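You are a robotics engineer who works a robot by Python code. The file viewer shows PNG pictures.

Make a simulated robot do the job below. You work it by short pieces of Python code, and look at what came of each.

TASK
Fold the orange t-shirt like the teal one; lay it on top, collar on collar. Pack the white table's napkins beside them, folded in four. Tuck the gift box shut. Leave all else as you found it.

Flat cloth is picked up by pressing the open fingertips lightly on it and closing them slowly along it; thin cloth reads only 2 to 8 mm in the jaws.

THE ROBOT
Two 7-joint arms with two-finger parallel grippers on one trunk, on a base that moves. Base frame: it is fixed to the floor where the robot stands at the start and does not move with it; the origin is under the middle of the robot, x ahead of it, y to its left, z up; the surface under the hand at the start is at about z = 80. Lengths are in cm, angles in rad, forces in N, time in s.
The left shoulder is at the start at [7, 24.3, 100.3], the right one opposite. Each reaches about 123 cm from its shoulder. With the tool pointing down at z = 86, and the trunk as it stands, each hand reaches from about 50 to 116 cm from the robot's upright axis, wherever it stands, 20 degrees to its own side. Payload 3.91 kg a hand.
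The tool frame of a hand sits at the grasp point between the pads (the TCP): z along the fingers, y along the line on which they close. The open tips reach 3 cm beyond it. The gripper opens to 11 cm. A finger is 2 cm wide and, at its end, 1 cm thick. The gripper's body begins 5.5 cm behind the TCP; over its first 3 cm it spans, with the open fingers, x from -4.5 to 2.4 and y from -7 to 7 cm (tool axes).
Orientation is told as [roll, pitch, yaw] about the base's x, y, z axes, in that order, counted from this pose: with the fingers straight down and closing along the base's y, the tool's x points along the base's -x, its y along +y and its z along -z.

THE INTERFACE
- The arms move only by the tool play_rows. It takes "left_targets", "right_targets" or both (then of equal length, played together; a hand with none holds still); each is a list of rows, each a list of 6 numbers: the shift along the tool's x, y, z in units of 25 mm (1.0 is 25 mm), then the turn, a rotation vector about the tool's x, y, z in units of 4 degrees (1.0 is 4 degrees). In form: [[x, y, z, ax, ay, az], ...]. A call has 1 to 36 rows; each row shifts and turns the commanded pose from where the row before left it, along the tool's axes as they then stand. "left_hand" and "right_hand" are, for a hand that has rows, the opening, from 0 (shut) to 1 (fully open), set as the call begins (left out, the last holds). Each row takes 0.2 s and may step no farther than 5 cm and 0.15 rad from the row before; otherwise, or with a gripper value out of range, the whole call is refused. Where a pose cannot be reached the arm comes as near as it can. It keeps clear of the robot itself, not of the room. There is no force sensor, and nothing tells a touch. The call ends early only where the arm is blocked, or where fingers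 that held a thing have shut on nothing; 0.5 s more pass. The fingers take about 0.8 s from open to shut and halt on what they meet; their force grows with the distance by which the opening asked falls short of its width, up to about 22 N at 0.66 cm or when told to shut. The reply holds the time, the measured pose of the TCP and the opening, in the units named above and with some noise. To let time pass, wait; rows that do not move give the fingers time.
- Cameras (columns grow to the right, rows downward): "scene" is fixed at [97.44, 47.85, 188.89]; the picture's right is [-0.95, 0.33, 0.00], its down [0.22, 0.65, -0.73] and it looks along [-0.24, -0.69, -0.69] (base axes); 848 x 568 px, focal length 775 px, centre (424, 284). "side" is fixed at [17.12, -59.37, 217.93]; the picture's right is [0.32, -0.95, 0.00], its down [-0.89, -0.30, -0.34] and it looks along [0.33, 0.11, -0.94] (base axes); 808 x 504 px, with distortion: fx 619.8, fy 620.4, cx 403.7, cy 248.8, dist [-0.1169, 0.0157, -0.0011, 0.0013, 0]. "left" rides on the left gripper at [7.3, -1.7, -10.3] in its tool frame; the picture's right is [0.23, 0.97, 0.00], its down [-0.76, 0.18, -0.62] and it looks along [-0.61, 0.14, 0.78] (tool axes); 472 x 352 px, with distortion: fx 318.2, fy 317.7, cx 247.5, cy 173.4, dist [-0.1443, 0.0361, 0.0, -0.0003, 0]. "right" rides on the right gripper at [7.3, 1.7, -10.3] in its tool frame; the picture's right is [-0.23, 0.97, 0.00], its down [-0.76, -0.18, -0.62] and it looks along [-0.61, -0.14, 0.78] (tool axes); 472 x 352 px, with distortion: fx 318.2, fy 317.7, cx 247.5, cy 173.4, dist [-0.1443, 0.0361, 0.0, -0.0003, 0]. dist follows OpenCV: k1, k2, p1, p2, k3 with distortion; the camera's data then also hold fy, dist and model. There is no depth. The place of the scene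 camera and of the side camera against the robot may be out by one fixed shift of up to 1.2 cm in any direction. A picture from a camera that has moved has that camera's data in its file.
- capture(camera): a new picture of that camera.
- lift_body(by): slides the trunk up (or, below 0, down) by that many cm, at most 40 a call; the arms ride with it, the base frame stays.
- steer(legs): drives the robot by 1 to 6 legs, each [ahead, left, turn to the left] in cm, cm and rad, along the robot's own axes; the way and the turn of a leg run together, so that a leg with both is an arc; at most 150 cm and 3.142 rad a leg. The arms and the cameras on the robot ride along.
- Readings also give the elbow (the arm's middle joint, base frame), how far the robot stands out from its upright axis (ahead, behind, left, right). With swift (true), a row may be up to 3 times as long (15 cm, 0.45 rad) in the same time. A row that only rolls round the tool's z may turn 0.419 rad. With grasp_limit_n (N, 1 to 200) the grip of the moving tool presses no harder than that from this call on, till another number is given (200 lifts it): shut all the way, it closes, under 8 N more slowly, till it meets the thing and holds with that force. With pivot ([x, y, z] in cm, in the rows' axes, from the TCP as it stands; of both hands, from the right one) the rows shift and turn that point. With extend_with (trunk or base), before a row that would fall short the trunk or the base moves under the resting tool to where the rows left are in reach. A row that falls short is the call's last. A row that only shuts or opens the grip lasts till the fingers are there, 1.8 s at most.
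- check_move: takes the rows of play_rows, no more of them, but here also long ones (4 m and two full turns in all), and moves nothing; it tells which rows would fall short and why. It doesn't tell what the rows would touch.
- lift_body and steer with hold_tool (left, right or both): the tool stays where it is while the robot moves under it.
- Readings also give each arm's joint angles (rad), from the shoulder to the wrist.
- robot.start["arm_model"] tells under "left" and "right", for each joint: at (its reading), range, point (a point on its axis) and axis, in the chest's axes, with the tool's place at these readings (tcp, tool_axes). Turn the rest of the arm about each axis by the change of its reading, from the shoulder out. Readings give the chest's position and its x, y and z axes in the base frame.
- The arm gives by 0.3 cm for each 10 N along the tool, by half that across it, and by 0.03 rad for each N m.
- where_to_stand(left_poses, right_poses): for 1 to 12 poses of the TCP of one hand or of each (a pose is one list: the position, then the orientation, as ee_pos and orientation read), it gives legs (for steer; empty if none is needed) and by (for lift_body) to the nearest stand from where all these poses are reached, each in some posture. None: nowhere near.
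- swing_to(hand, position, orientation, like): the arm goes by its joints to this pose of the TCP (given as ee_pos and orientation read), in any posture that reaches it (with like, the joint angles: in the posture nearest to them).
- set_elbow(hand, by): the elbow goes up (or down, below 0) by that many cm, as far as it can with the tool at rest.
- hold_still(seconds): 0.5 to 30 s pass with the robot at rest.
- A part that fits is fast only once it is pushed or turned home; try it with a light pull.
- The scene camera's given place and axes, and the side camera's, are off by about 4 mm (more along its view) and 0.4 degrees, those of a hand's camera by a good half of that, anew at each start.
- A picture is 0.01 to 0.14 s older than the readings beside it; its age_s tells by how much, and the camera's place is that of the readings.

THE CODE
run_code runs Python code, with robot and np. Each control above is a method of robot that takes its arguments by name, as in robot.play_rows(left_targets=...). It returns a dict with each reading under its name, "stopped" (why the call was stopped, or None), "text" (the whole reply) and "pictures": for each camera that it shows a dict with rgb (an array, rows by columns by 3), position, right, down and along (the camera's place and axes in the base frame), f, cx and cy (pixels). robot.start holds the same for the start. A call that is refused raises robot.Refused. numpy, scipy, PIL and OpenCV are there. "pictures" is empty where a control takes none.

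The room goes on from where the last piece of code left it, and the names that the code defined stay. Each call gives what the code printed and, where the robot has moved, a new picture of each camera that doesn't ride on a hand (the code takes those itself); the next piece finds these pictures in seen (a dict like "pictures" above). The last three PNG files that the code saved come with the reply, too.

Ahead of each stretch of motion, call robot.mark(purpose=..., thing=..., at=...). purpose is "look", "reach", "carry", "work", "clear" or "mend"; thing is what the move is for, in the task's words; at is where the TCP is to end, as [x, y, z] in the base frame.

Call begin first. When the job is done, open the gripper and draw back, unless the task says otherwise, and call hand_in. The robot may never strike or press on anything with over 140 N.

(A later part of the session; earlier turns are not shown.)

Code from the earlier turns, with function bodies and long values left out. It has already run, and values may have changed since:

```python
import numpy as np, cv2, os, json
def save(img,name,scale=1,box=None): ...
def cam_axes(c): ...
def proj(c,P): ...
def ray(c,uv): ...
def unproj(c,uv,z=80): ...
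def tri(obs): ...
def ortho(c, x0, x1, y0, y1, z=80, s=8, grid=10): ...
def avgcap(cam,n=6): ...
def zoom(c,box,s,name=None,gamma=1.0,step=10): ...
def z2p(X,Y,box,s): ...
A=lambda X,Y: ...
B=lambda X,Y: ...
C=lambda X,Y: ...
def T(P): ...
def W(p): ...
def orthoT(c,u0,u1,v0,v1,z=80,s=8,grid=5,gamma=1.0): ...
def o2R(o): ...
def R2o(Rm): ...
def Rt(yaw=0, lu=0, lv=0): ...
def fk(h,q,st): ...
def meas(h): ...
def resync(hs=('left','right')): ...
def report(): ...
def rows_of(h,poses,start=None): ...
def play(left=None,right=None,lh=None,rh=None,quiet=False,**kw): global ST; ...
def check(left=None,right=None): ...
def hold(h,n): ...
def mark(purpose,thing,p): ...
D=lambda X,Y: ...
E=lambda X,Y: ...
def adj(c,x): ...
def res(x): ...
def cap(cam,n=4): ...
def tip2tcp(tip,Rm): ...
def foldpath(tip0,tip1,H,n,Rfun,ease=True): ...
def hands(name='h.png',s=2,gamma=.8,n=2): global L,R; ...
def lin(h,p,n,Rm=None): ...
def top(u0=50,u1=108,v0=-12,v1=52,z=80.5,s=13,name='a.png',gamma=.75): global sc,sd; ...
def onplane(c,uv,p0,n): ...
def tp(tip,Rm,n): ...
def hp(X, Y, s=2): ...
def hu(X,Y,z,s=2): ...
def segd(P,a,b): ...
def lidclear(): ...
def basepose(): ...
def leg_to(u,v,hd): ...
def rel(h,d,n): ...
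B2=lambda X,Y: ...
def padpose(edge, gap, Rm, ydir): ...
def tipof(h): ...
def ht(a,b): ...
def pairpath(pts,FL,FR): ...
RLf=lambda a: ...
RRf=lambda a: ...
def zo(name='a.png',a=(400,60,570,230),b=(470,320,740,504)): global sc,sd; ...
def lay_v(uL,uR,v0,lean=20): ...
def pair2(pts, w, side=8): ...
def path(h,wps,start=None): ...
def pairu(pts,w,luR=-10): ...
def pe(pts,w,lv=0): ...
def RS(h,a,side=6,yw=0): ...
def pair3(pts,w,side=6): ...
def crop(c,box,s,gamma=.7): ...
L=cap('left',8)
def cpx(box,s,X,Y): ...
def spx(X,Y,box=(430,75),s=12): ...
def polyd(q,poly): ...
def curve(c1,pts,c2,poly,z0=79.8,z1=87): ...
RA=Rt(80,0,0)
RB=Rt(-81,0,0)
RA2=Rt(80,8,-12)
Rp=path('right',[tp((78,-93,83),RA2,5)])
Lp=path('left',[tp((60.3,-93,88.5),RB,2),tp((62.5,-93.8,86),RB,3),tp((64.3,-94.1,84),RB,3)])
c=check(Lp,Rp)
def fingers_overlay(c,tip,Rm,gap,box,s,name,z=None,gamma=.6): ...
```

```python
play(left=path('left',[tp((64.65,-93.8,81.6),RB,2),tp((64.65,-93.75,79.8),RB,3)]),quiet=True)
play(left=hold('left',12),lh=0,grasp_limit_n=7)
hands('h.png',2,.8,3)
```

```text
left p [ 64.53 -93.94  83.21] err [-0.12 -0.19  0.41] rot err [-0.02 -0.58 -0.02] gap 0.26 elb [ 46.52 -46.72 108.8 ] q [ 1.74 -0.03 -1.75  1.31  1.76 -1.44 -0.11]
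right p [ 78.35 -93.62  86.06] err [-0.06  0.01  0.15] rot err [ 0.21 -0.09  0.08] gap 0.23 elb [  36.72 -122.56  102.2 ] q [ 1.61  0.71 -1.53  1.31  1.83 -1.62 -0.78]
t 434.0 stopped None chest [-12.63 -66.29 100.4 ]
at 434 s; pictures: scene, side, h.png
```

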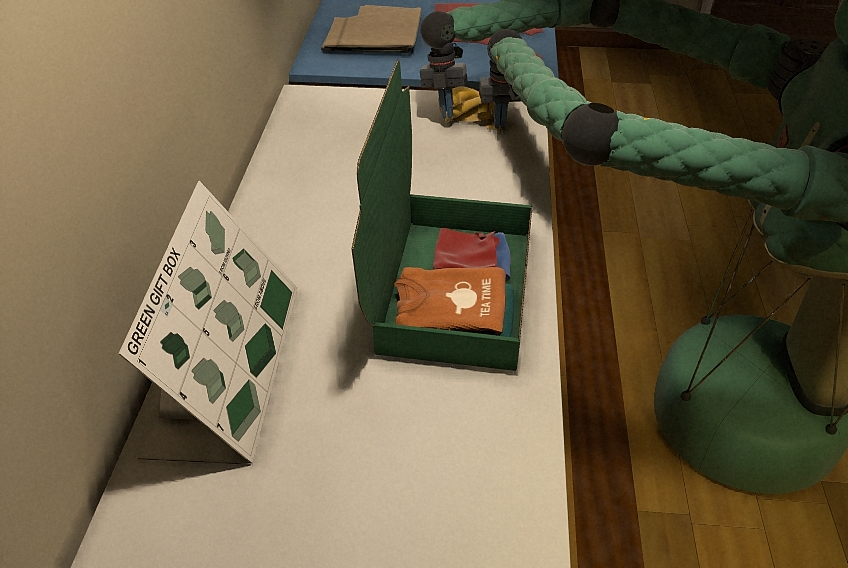

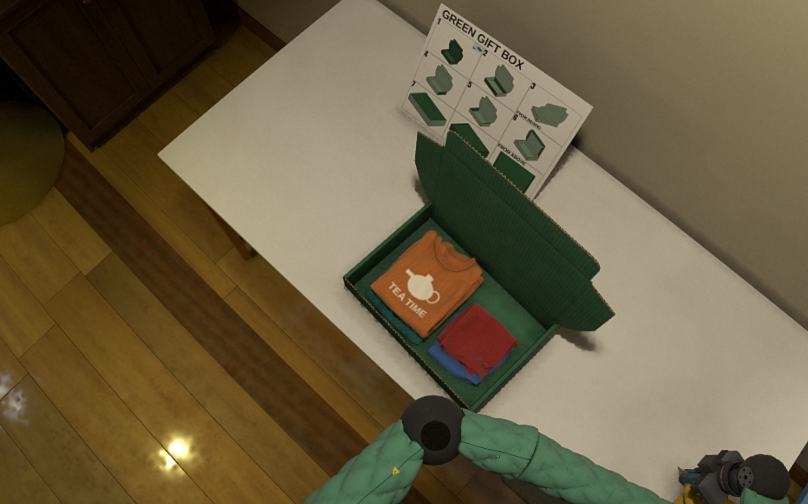

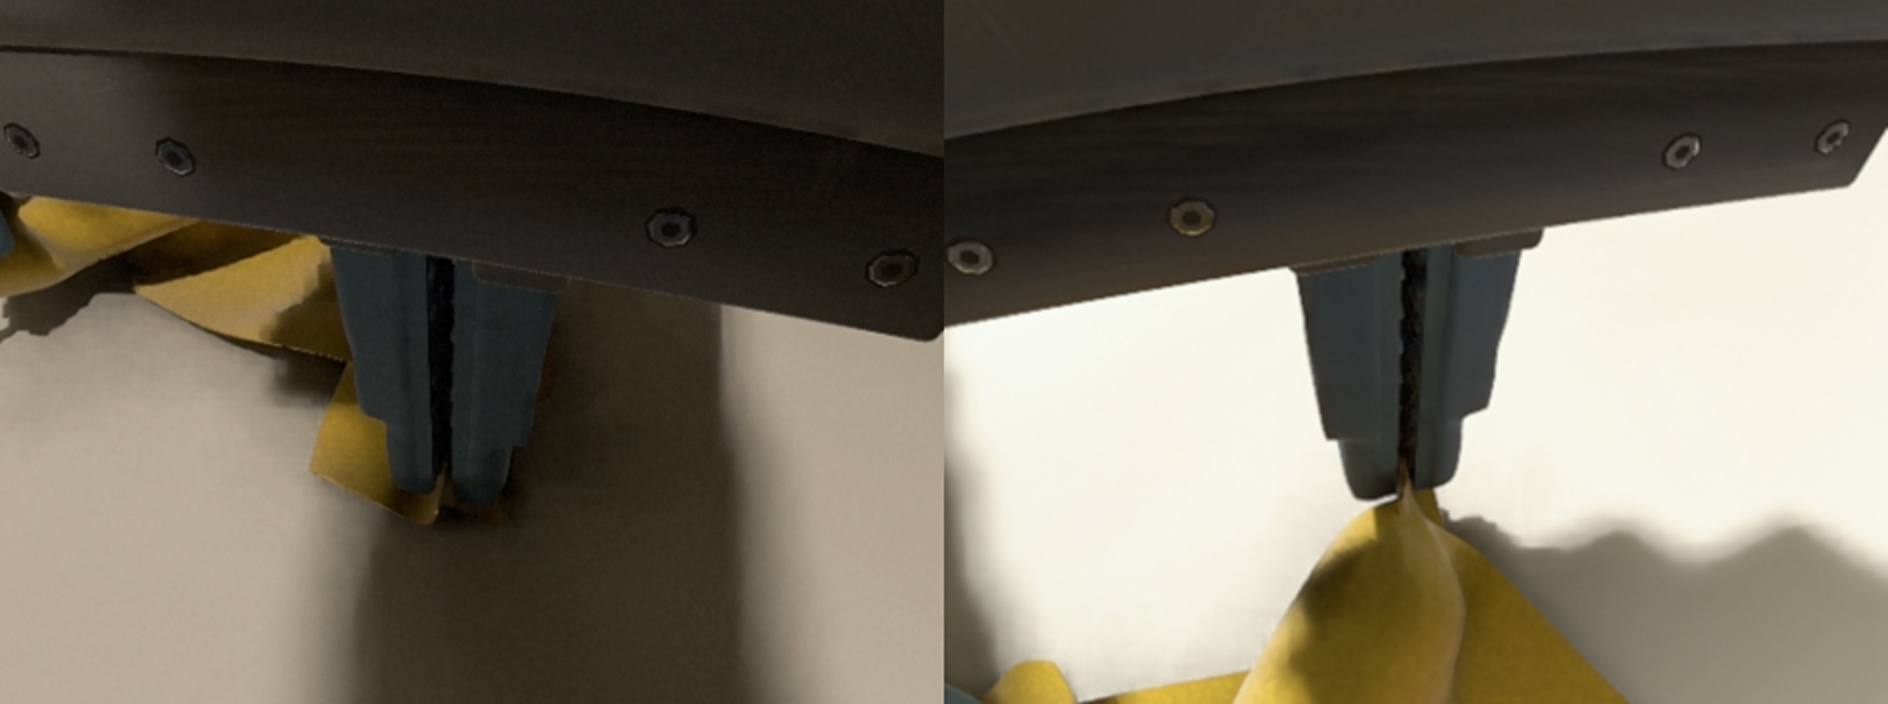

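```python
Lp=path('left',[tp((63,-93,85),Rt(-70,0,0),4),tp((59.5,-91,94),Rt(-30,0,0),6),tp((57,-87,108.5),Rt(3,0,0),8)])
Rp=path('right',[tp((78,-93,87),Rt(110,8,-8),4),tp((76.5,-91,95),Rt(175,4,-4),6),tp((75,-87,108.5),Rt(262,0,0),8)])
rr=np.array(rows_of('right',Rp)); print(np.radians(np.linalg.norm(rr[:,3:],axis=1)*4).round(2))
Lp=path('left',[tp((63,-93,85),Rt(-70,0,0),4),tp((59.5,-91,94),Rt(-30,0,0),9),tp((57,-87,108.5),Rt(3,0,0),11)])
Rp=path('right',[tp((78,-93,87),Rt(105,8,-8),4),tp((76.5,-91,95),Rt(175,4,-4),9),tp((75,-87,108.5),Rt(262,0,0),11)])
c=check(Lp,Rp);print(c)
print(robot.start['arm_model']['right'].keys() if isinstance(robot.start['arm_model']['right'],dict) else robot.start['arm_model']['right'])
```

```text
[0.13 0.13 0.13 0.13 0.19 0.19 0.19 0.19 0.19 0.19 0.19 0.19 0.19 0.19 0.19 0.19 0.19 0.19]
right hand would fall short: row 19, 20, 21, 22, 23, 24 (row 19: joint 6, 7 at its end (1 is at the shoulder); short by 1.2 cm and 0.122 rad; another posture of the arm reaches the last pose; with extend_with the robot looks for a place from which the rows are in reach)
dict_keys(['at', 'range', 'point', 'axis', 'slides', 'tcp', 'tool_axes'])
at 434 s; pictures: scene, side
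```

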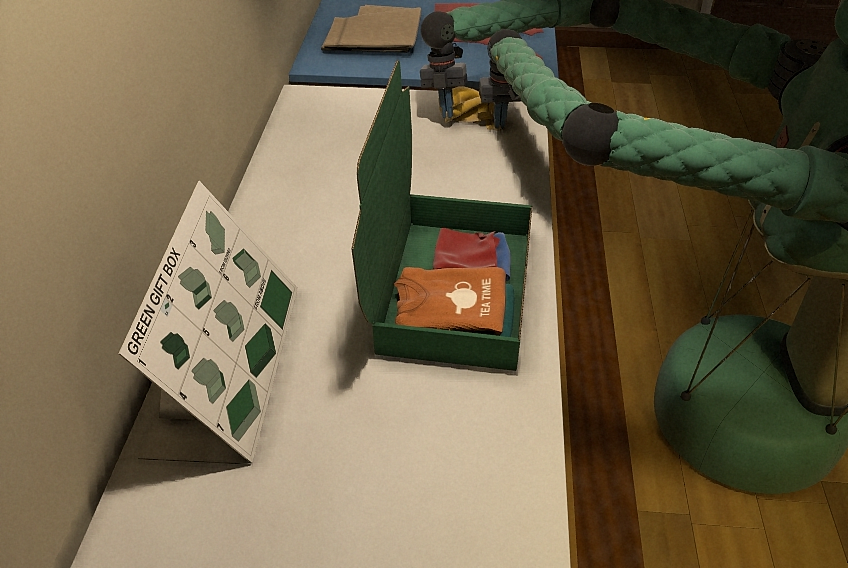

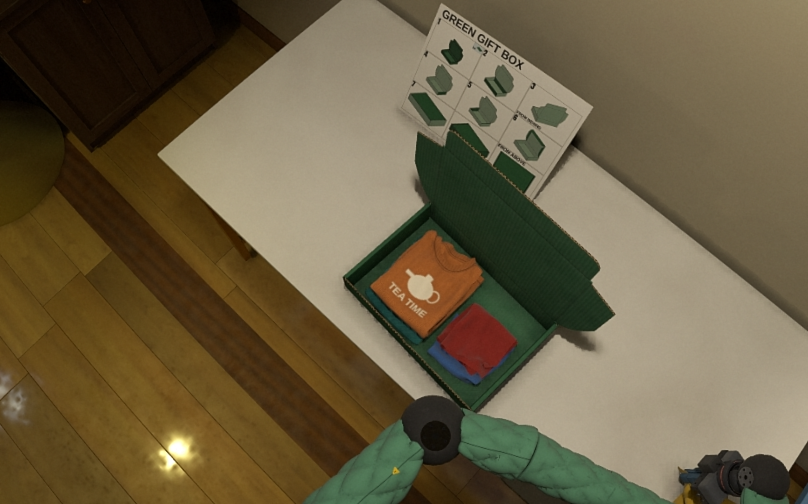

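```python
def pairphi(pts,dyl=9,dyr=260):
    # pts: (centre, phi, half-spacing, yawL, yawR, lean_v, n)
    La=[];Ra=[]
    for c,ph,w,yl,yr,lv,n in pts:
        hv=np.array([np.cos(np.radians(ph)),np.sin(np.radians(ph)),0])*w
        La.append(tp(np.array(c)-hv,Rt(yl,0,lv),n)); Ra.append(tp(np.array(c)+hv,Rt(yr,0,lv),n))
    return La,Ra
La,Ra=pairphi([((70,-93,96),-35,8.3,-85,85,0,5),((68,-91,104),-90,8.7,-105,90,0,6),((66.5,-88,108),-140,9,-140,90,0,5),((66,-86,109),-180,9.2,-177,85,0,5)])
La=[tp((63.8,-92.8,85),RB,4)]+La; Ra=[tp((78.5,-94,87),Rt(80,8,-10),4)]+Ra
Lp=path('left',La);Rp=path('right',Ra)
c=check(Lp,Rp);print(c)
if 'every row' in c:
    mark('work','yellow napkin',(75.2,-86,112))
    play(Lp,Rp,grasp_limit_n=20)
    hands('h.png',2,.8,3); lidclear()
    sc=cap('scene',4); zoom(sc,(420,0,580,150),6,'c.png',.8)
```

```text
every row is in reach
left p [ 75.02 -86.22 112.14] err [-0.18 -0.22  0.14] rot err [ 0.11  0.01 -0.41] gap 0.23 elb [ 43.83 -47.8  118.9 ] q [ 1.92 -0.04 -1.5   0.89  1.8  -1.82 -2.12]
right p [ 56.75 -86.13 112.2 ] err [-0.05 -0.13  0.2 ] rot err [ 0.39 -0.15  0.08] gap 0.23 elb [  29.44 -126.35  118.3 ] q [ 2.03  0.8  -1.55  1.82  1.96 -1.81 -0.41]
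t 439.5 stopped None chest [-12.67 -66.27 100.46]
left wrist [ 75.03 -86.26 131.14] forearm axis to lid 29.9
right wrist [ 56.7  -86.25 131.2 ] forearm axis to lid 44.7
at 441 s; pictures: scene, side, h.png, c.png
```

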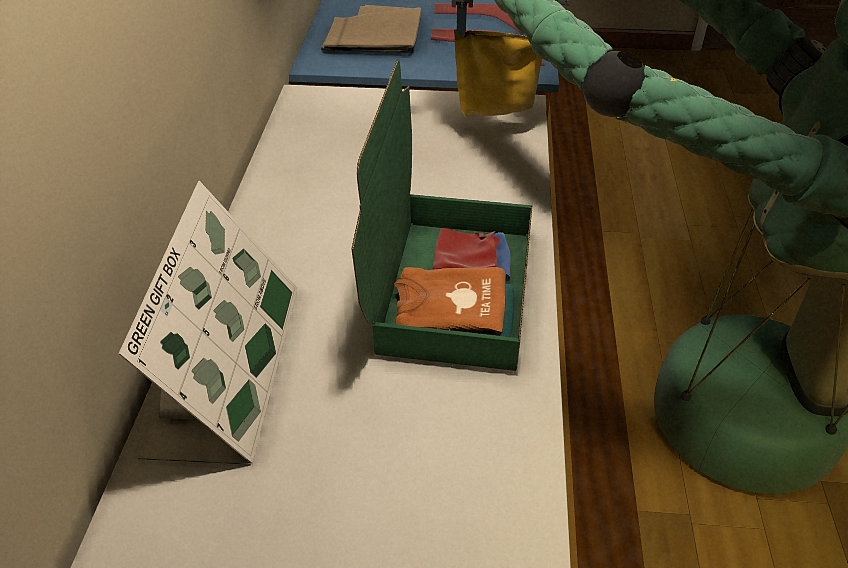

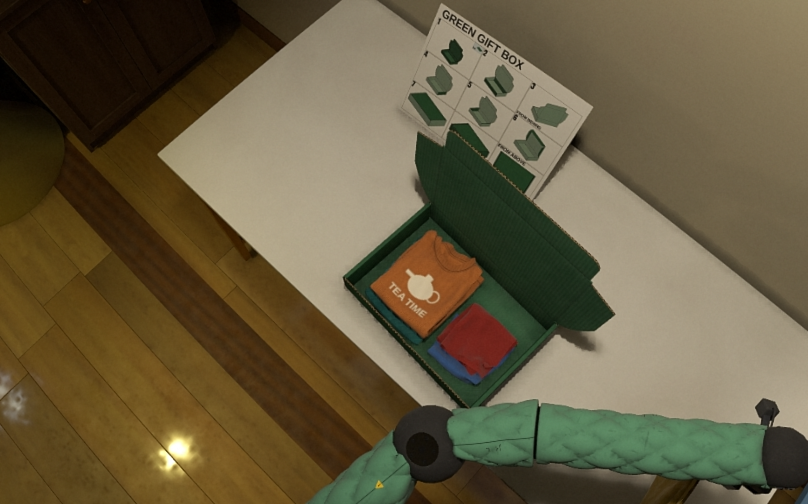

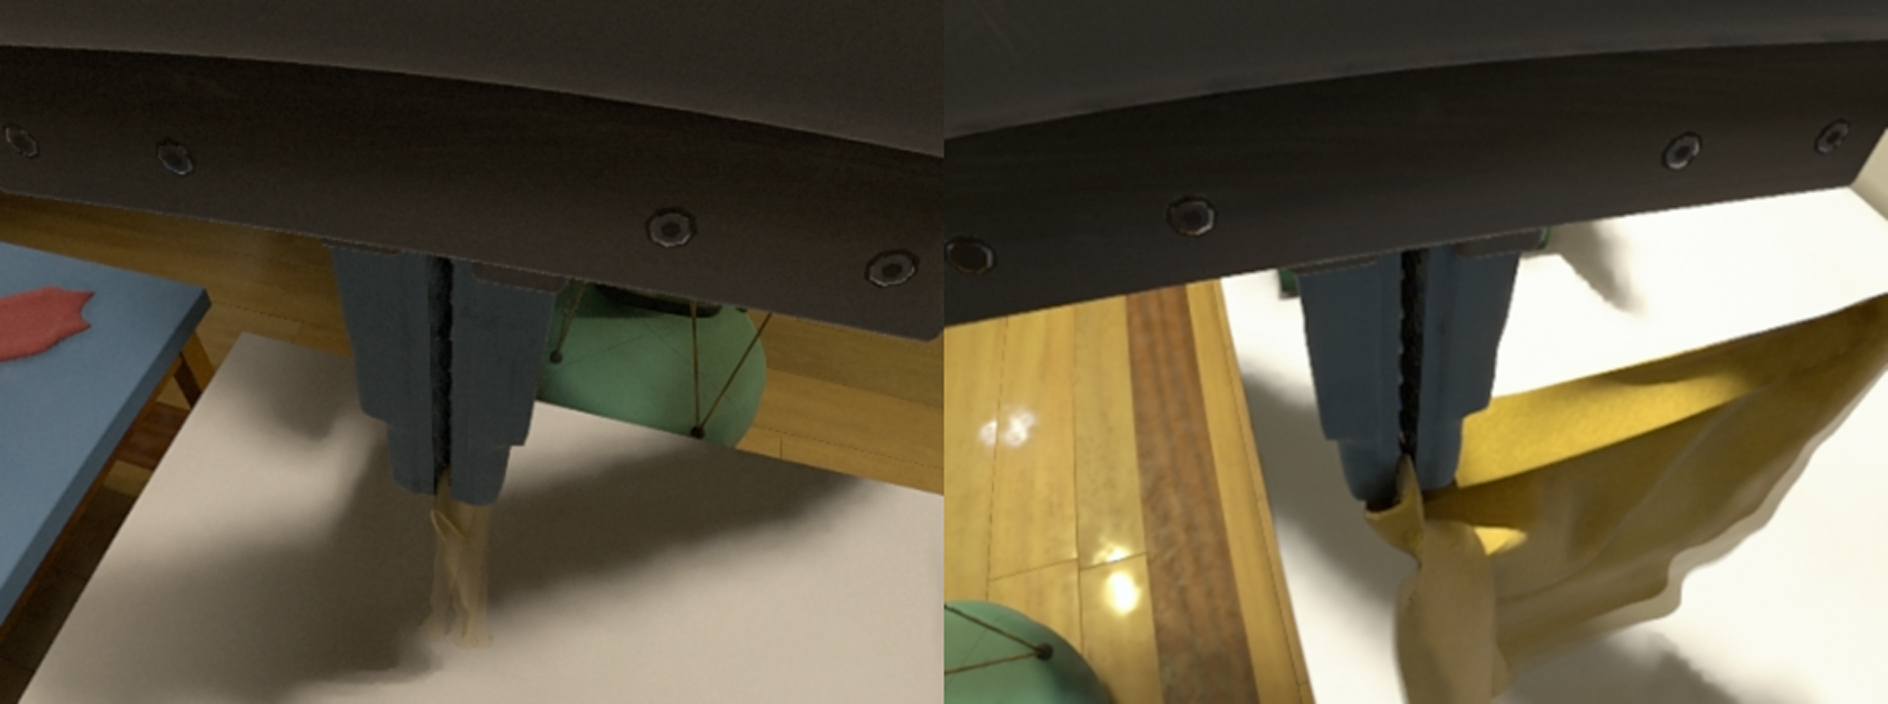

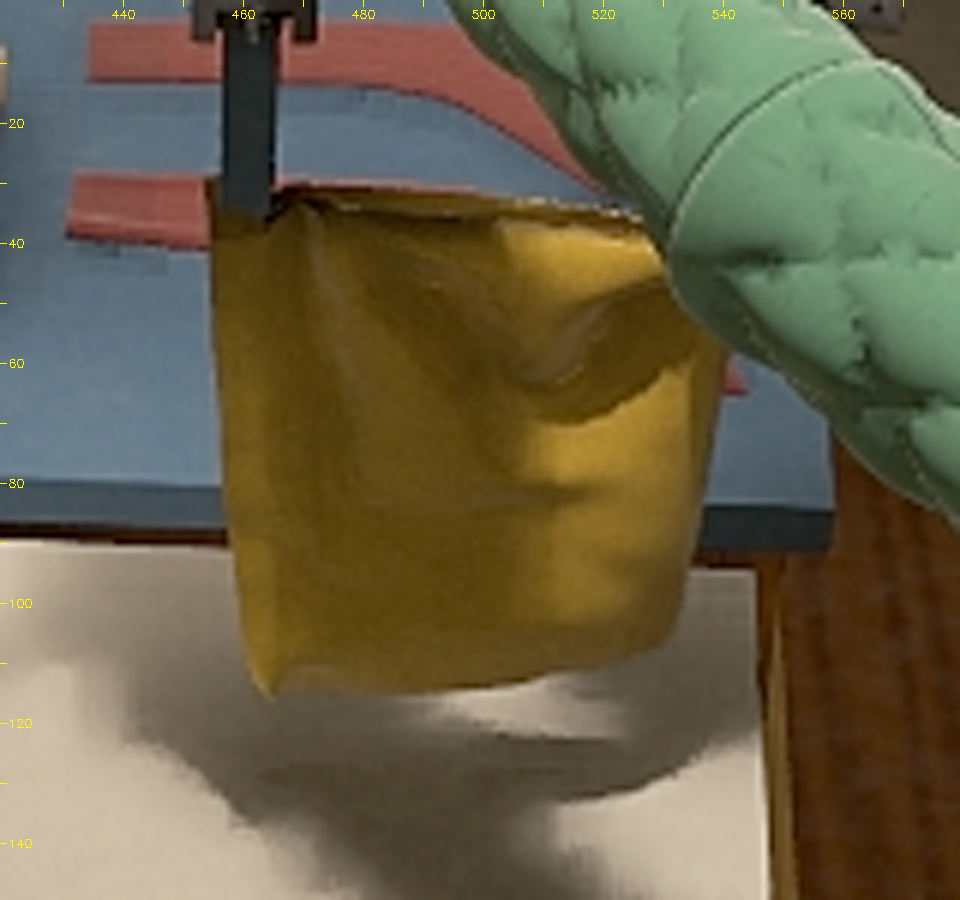

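```python
L=cap('left',3);R=cap('right',3);sc=cap('scene',4)
i1=crop(L,(180,220,280,352),7,.6); i2=crop(R,(180,130,472,352),924/222,.9)
save(np.hstack([i1,i2[:924]]),'c.png')
def onv(c,uv,v):
    a=T(unproj(c,uv,80)); b=T(c['position']); t=(v-b[1])/(a[1]-b[1]); return b+(a-b)*t
for p in [(206,180),(232,545),(272,698),(450,690),(670,640),(700,520),(728,350),(330,185),(640,212)]:
    print(p,onv(sc,spx(*p,box=(420,0),s=6),-86))
```

```text
(206, 180) [ 76.82 -86.   110.13]
(232, 545) [ 75.4  -86.    94.75]
(272, 698) [ 73.55 -86.    87.81]
(450, 690) [ 66.25 -86.    88.54]
(670, 640) [ 57.5  -86.    91.28]
(700, 520) [ 56.81 -86.    96.7 ]
(728, 350) [ 56.44 -86.   104.  ]
(330, 185) [ 72.1  -86.   110.11]
(640, 212) [ 60.31 -86.   109.48]
at 442 s; pictures: c.png
```

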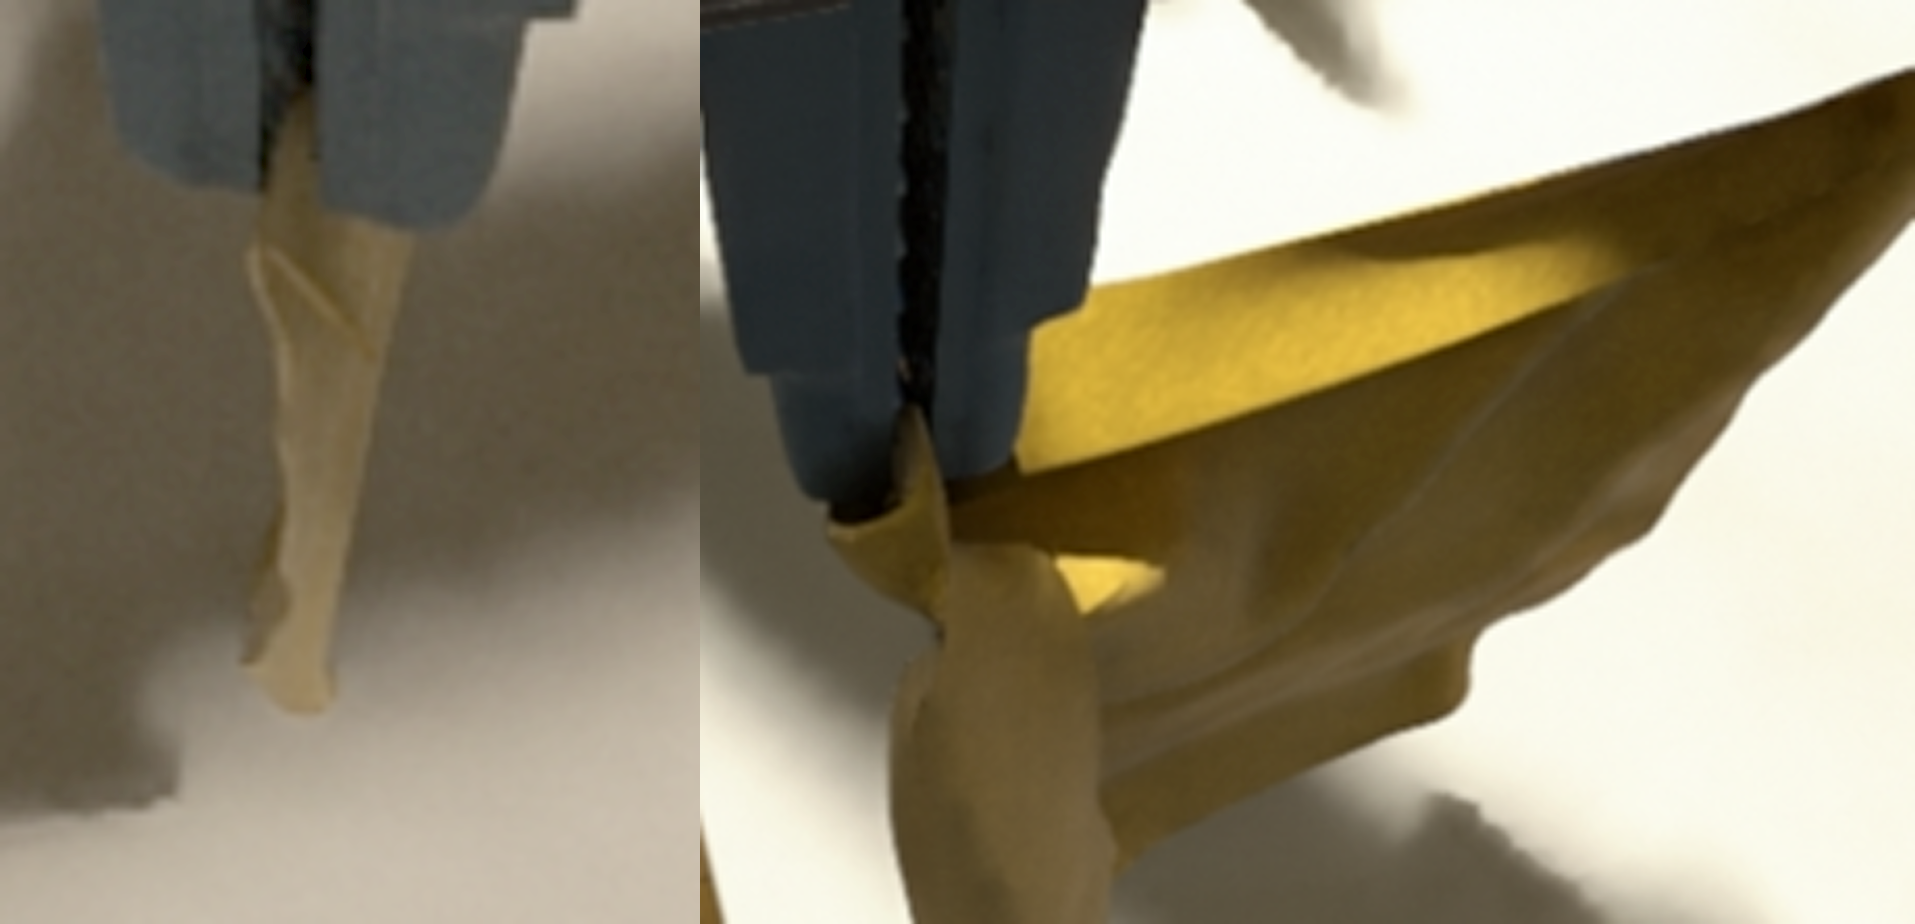

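```python
def pairx(pts,w):
    # left far, right near. pts: (centre, lean_v left, lean_v right, n)
    La=[];Ra=[]
    for c,ll,lr,n in pts:
        hv=np.array([w,0,0])
        La.append(tp(np.array(c)+hv,Rt(-178,0,ll),n)); Ra.append(tp(np.array(c)-hv,Rt(85,0,lr),n))
    return path('left',La),path('right',Ra)
Lp,Rp=pairx([((68,-100,106.5),0,-32,6),((68,-97,102),0,-32,3),((68,-88,93),4,-24,4),((68,-78,85),10,-10,4),((68,-68,81.2),15,0,5)],9.35)
c=check(Lp,Rp);print(c)
if 'every row' in c:
    mark('work','yellow napkin',(77.3,-67,84))
    play(Lp,Rp)
    hands('h.png',2,.8,3); lidclear()
    sc=cap('scene',4); zoom(sc,(410,70,570,200),6,'c.png',.8)
```

```text
left hand would fall short: row 5, 6 (row 5: joint 2 at its end (1 is at the shoulder); short by 2.4 cm and 0.0 rad; another posture of the arm reaches the last pose; with extend_with the robot looks for a place from which the rows are in reach)
at 442 s; pictures: scene, side
```

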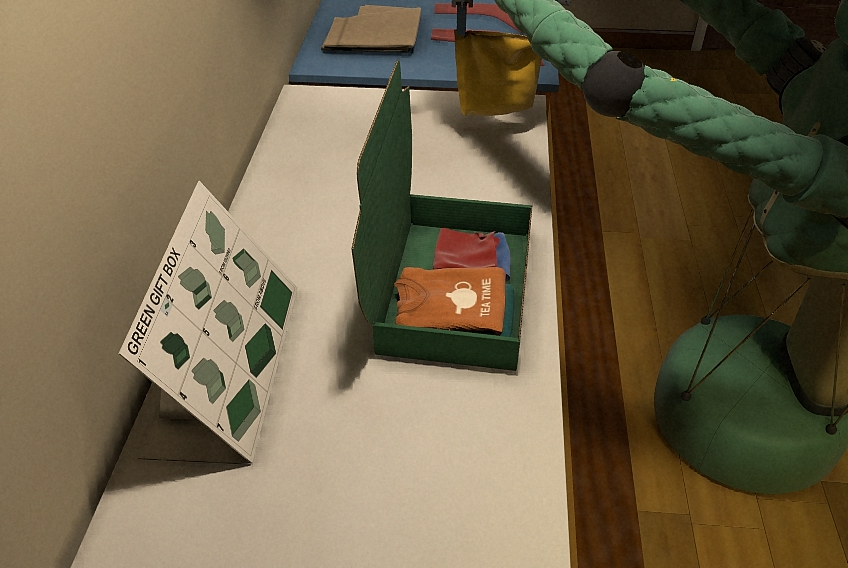

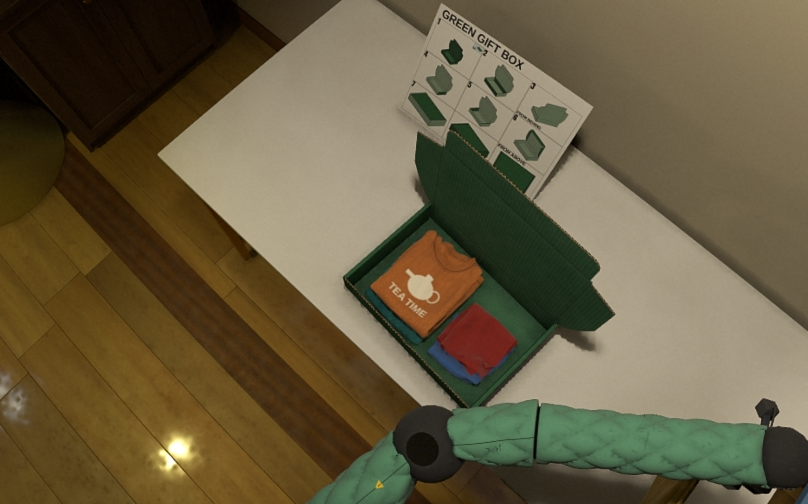

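```python
Lp,Rp=pairx([((66.5,-98,106),8,-32,5),((66.5,-96,102),8,-32,3),((66.5,-88,93),8,-24,4),((66.5,-78.5,85),10,-10,4),((66.5,-69.5,81.2),13,0,5)],9.35)
c=check(Lp,Rp);print(c)
if 'every row' in c:
    mark('work','yellow napkin',(75.8,-69,84))
    play(Lp,Rp)
    hands('h.png',2,.8,3); lidclear()
    sc=cap('scene',4); zoom(sc,(410,70,570,200),6,'c.png',.8)
```

```text
every row is in reach
left p [ 75.77 -69.08  84.19] err [-0.08 -0.25  0.07] rot err [-0.18 -0.34 -0.33] gap 0.23 elb [ 44.65 -24.56 102.  ] q [ 1.6   0.39 -1.55  1.4   1.7  -1.4  -2.12]
right p [ 57.24 -69.49  84.45] err [0.09 0.01 0.25] rot err [ 0.51 -0.05 -0.21] gap 0.23 elb [  39.76 -116.83  108.7 ] q [ 1.76  0.58 -1.72  1.91  1.69 -1.46 -0.17]
t 446.7 stopped None chest [-12.6  -65.94 100.49]
left wrist [ 75.68 -64.74 102.69] forearm axis to lid 11.3
right wrist [ 57.23 -69.66 103.45] forearm axis to lid 29.7
at 447 s; pictures: scene, side, h.png, c.png
```

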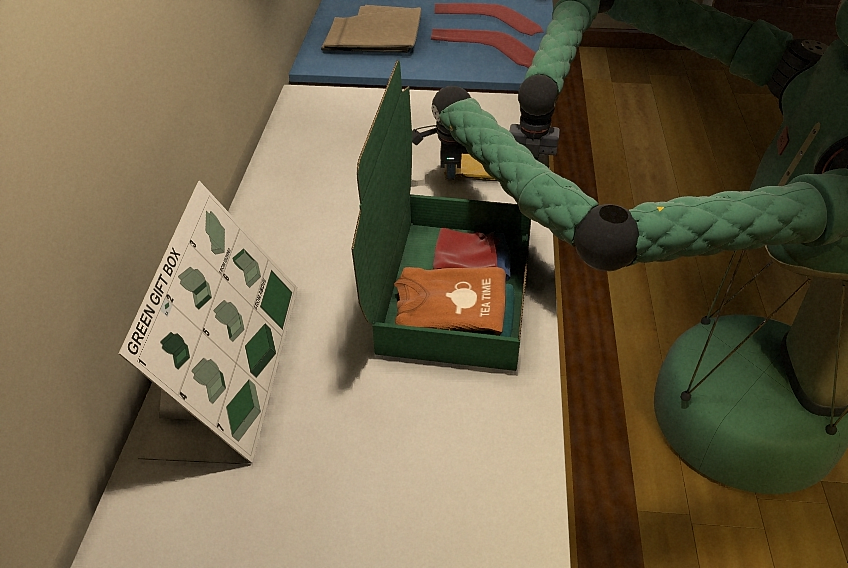

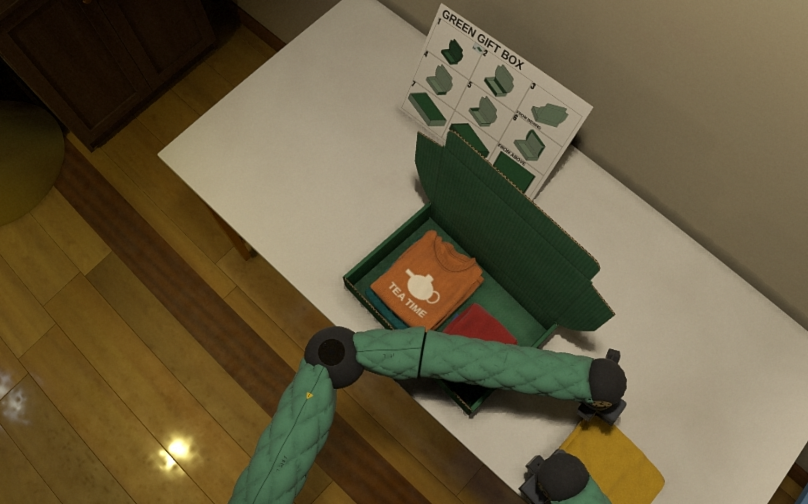

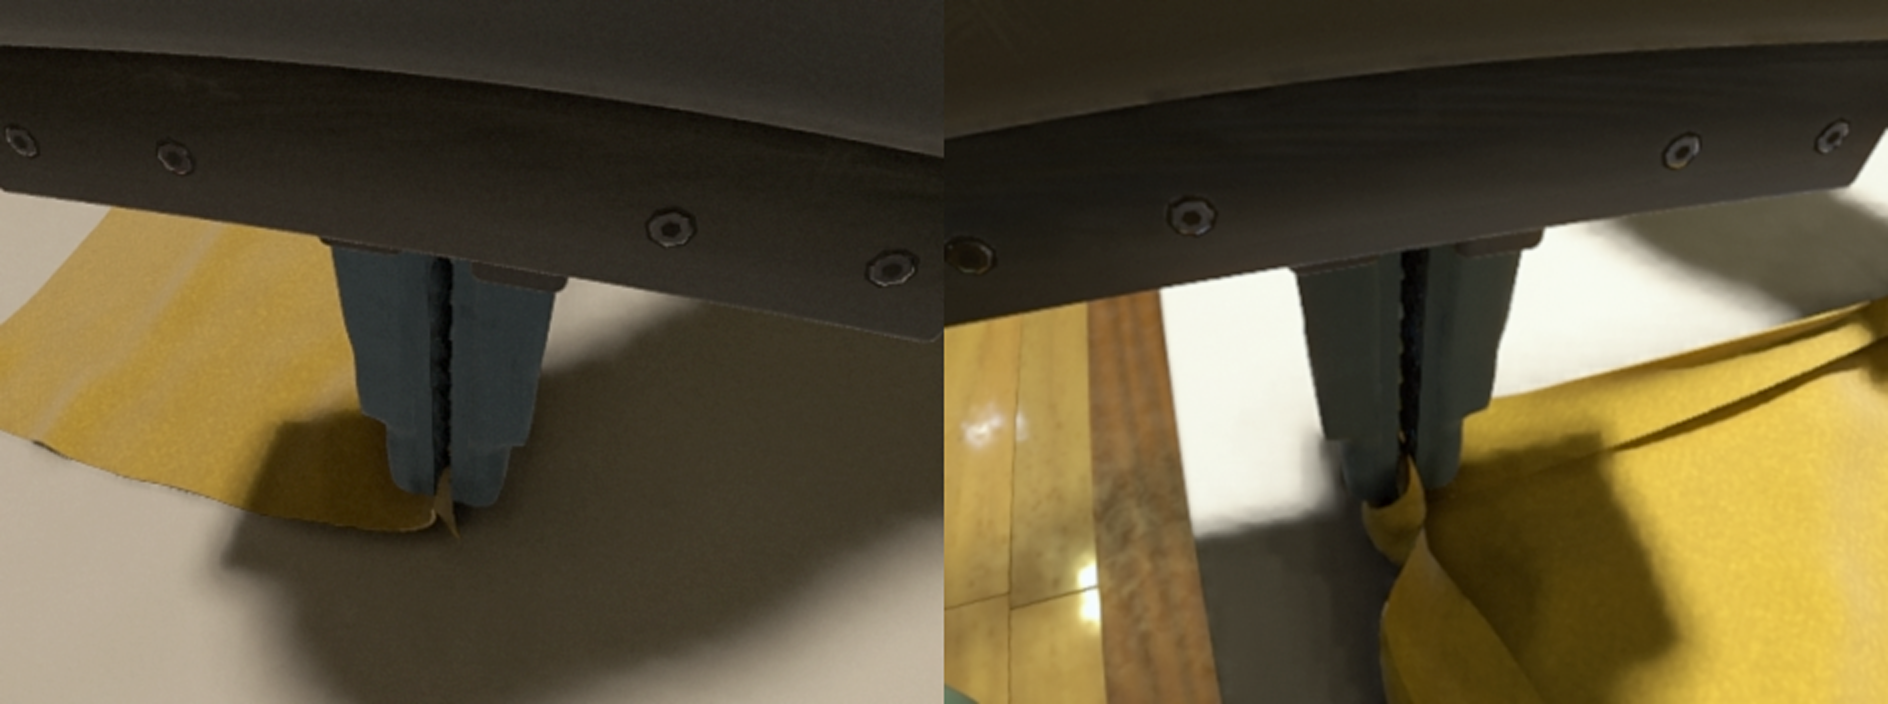

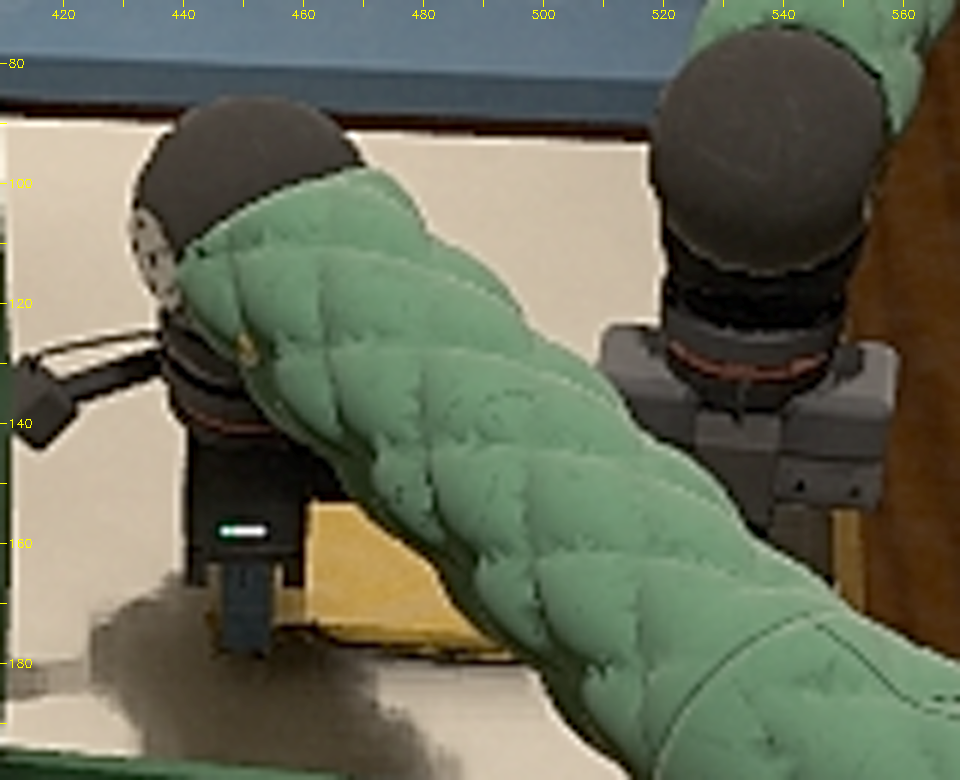

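```python
mark('clear','yellow napkin',(58,-88,99))
play(hold('left',3),hold('right',3),lh=2.0,rh=2.0,quiet=True)
Lp=path('left',[tp((75.8,-69,85),Rt(-178,0,10),2),tp((71,-69.5,93),Rt(-135,0,5),6),tp((64,-72,97),Rt(-92,0,0),6)])
Rp=path('right',[tp((57.2,-69.5,85),Rt(85,0,0),2),tp((57.5,-78,93),Rt(85,0,0),6),tp((58,-90,96),Rt(85,0,0),6)])
c=check(Lp,Rp);print(c)
if 'every row' in c:
    play(Lp,Rp)
    hands('h.png',2,.9,3)
    top(48,86,-100,-62,80.3,20,'c.png')
```

```text
every row is in reach
left p [ 63.85 -72.13 100.15] err [-0.15 -0.13  0.15] rot err [-0.01 -0.29 -0.08] gap 2.01 elb [ 42.66 -26.   116.3 ] q [ 1.88  0.36 -1.62  1.59  1.85 -1.62 -0.38]
right p [ 57.9  -90.    99.11] err [-0.1   0.    0.11] rot err [ 0.29 -0.03 -0.09] gap 2.05 elb [  27.74 -130.17  112.6 ] q [ 1.92  0.9  -1.65  1.92  1.83 -1.67 -0.46]
t 451.1 stopped None chest [-12.76 -66.18 100.42]
at 451 s; pictures: scene, side, h.png, c.png
```

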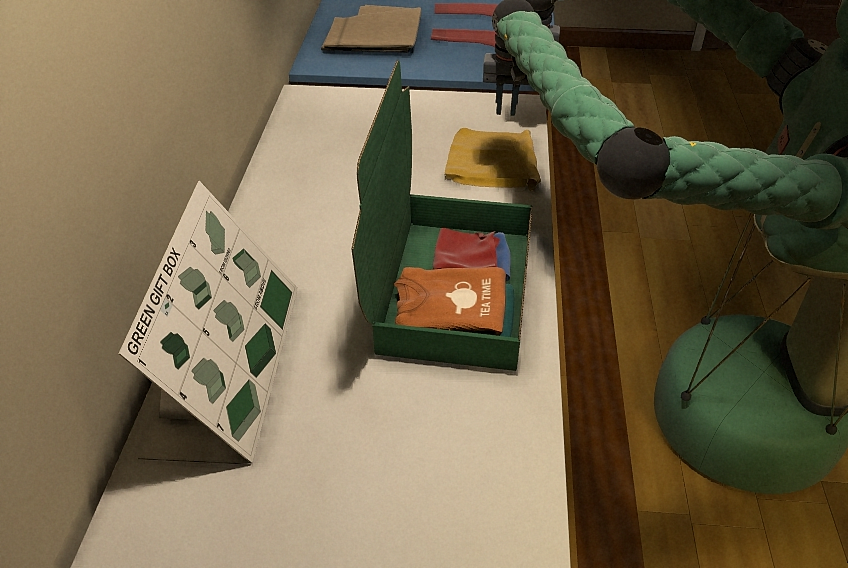

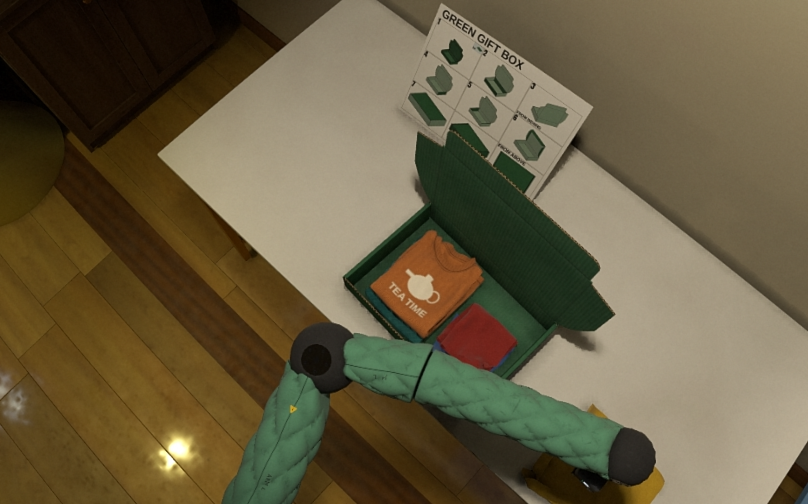

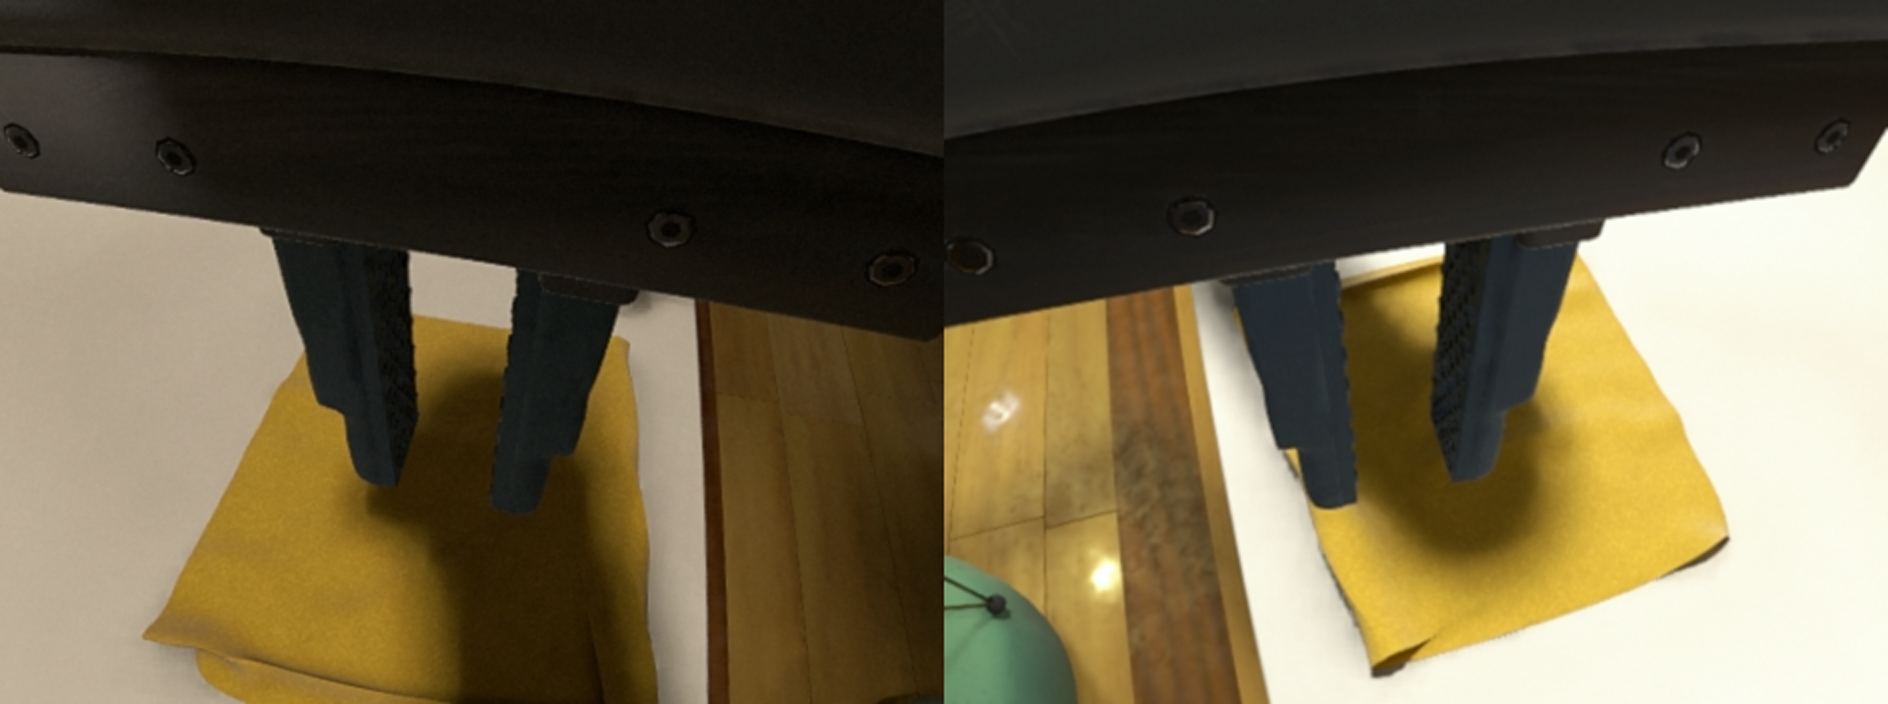

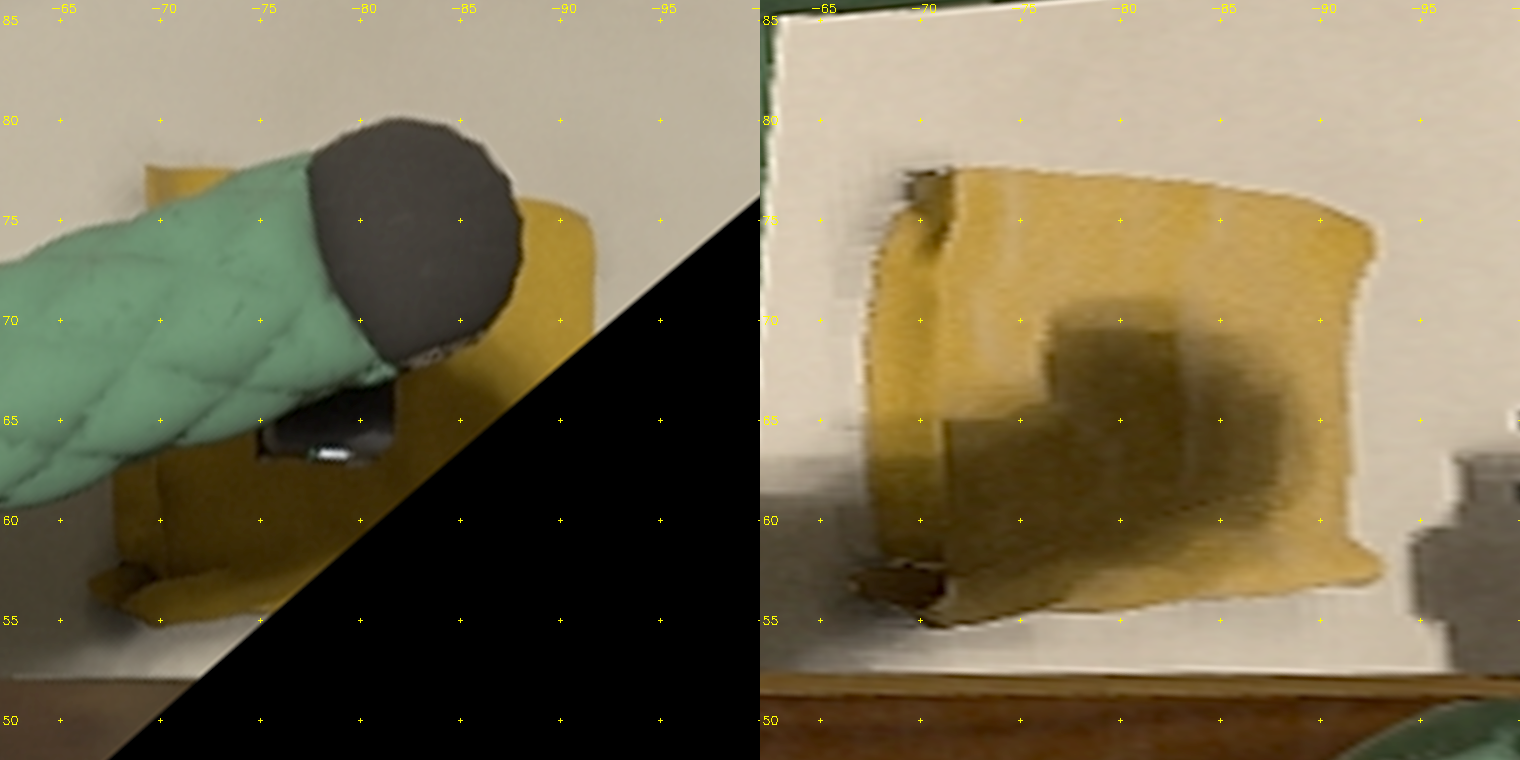

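```python
L=cap('left',8);R=cap('right',8)
save(crop(L,(60,140,350,352),5,.6),'c.png'); save(crop(R,(130,110,410,352),5,1.1),'d.png')
save(np.hstack([orthoT(L,48,84,-98,-64,z=80.4,s=22,gamma=.6),orthoT(R,48,84,-98,-64,z=80.4,s=22,gamma=1.1)]),'e.png')
```

```text
at 451 s; pictures: c.png, d.png, e.png
```

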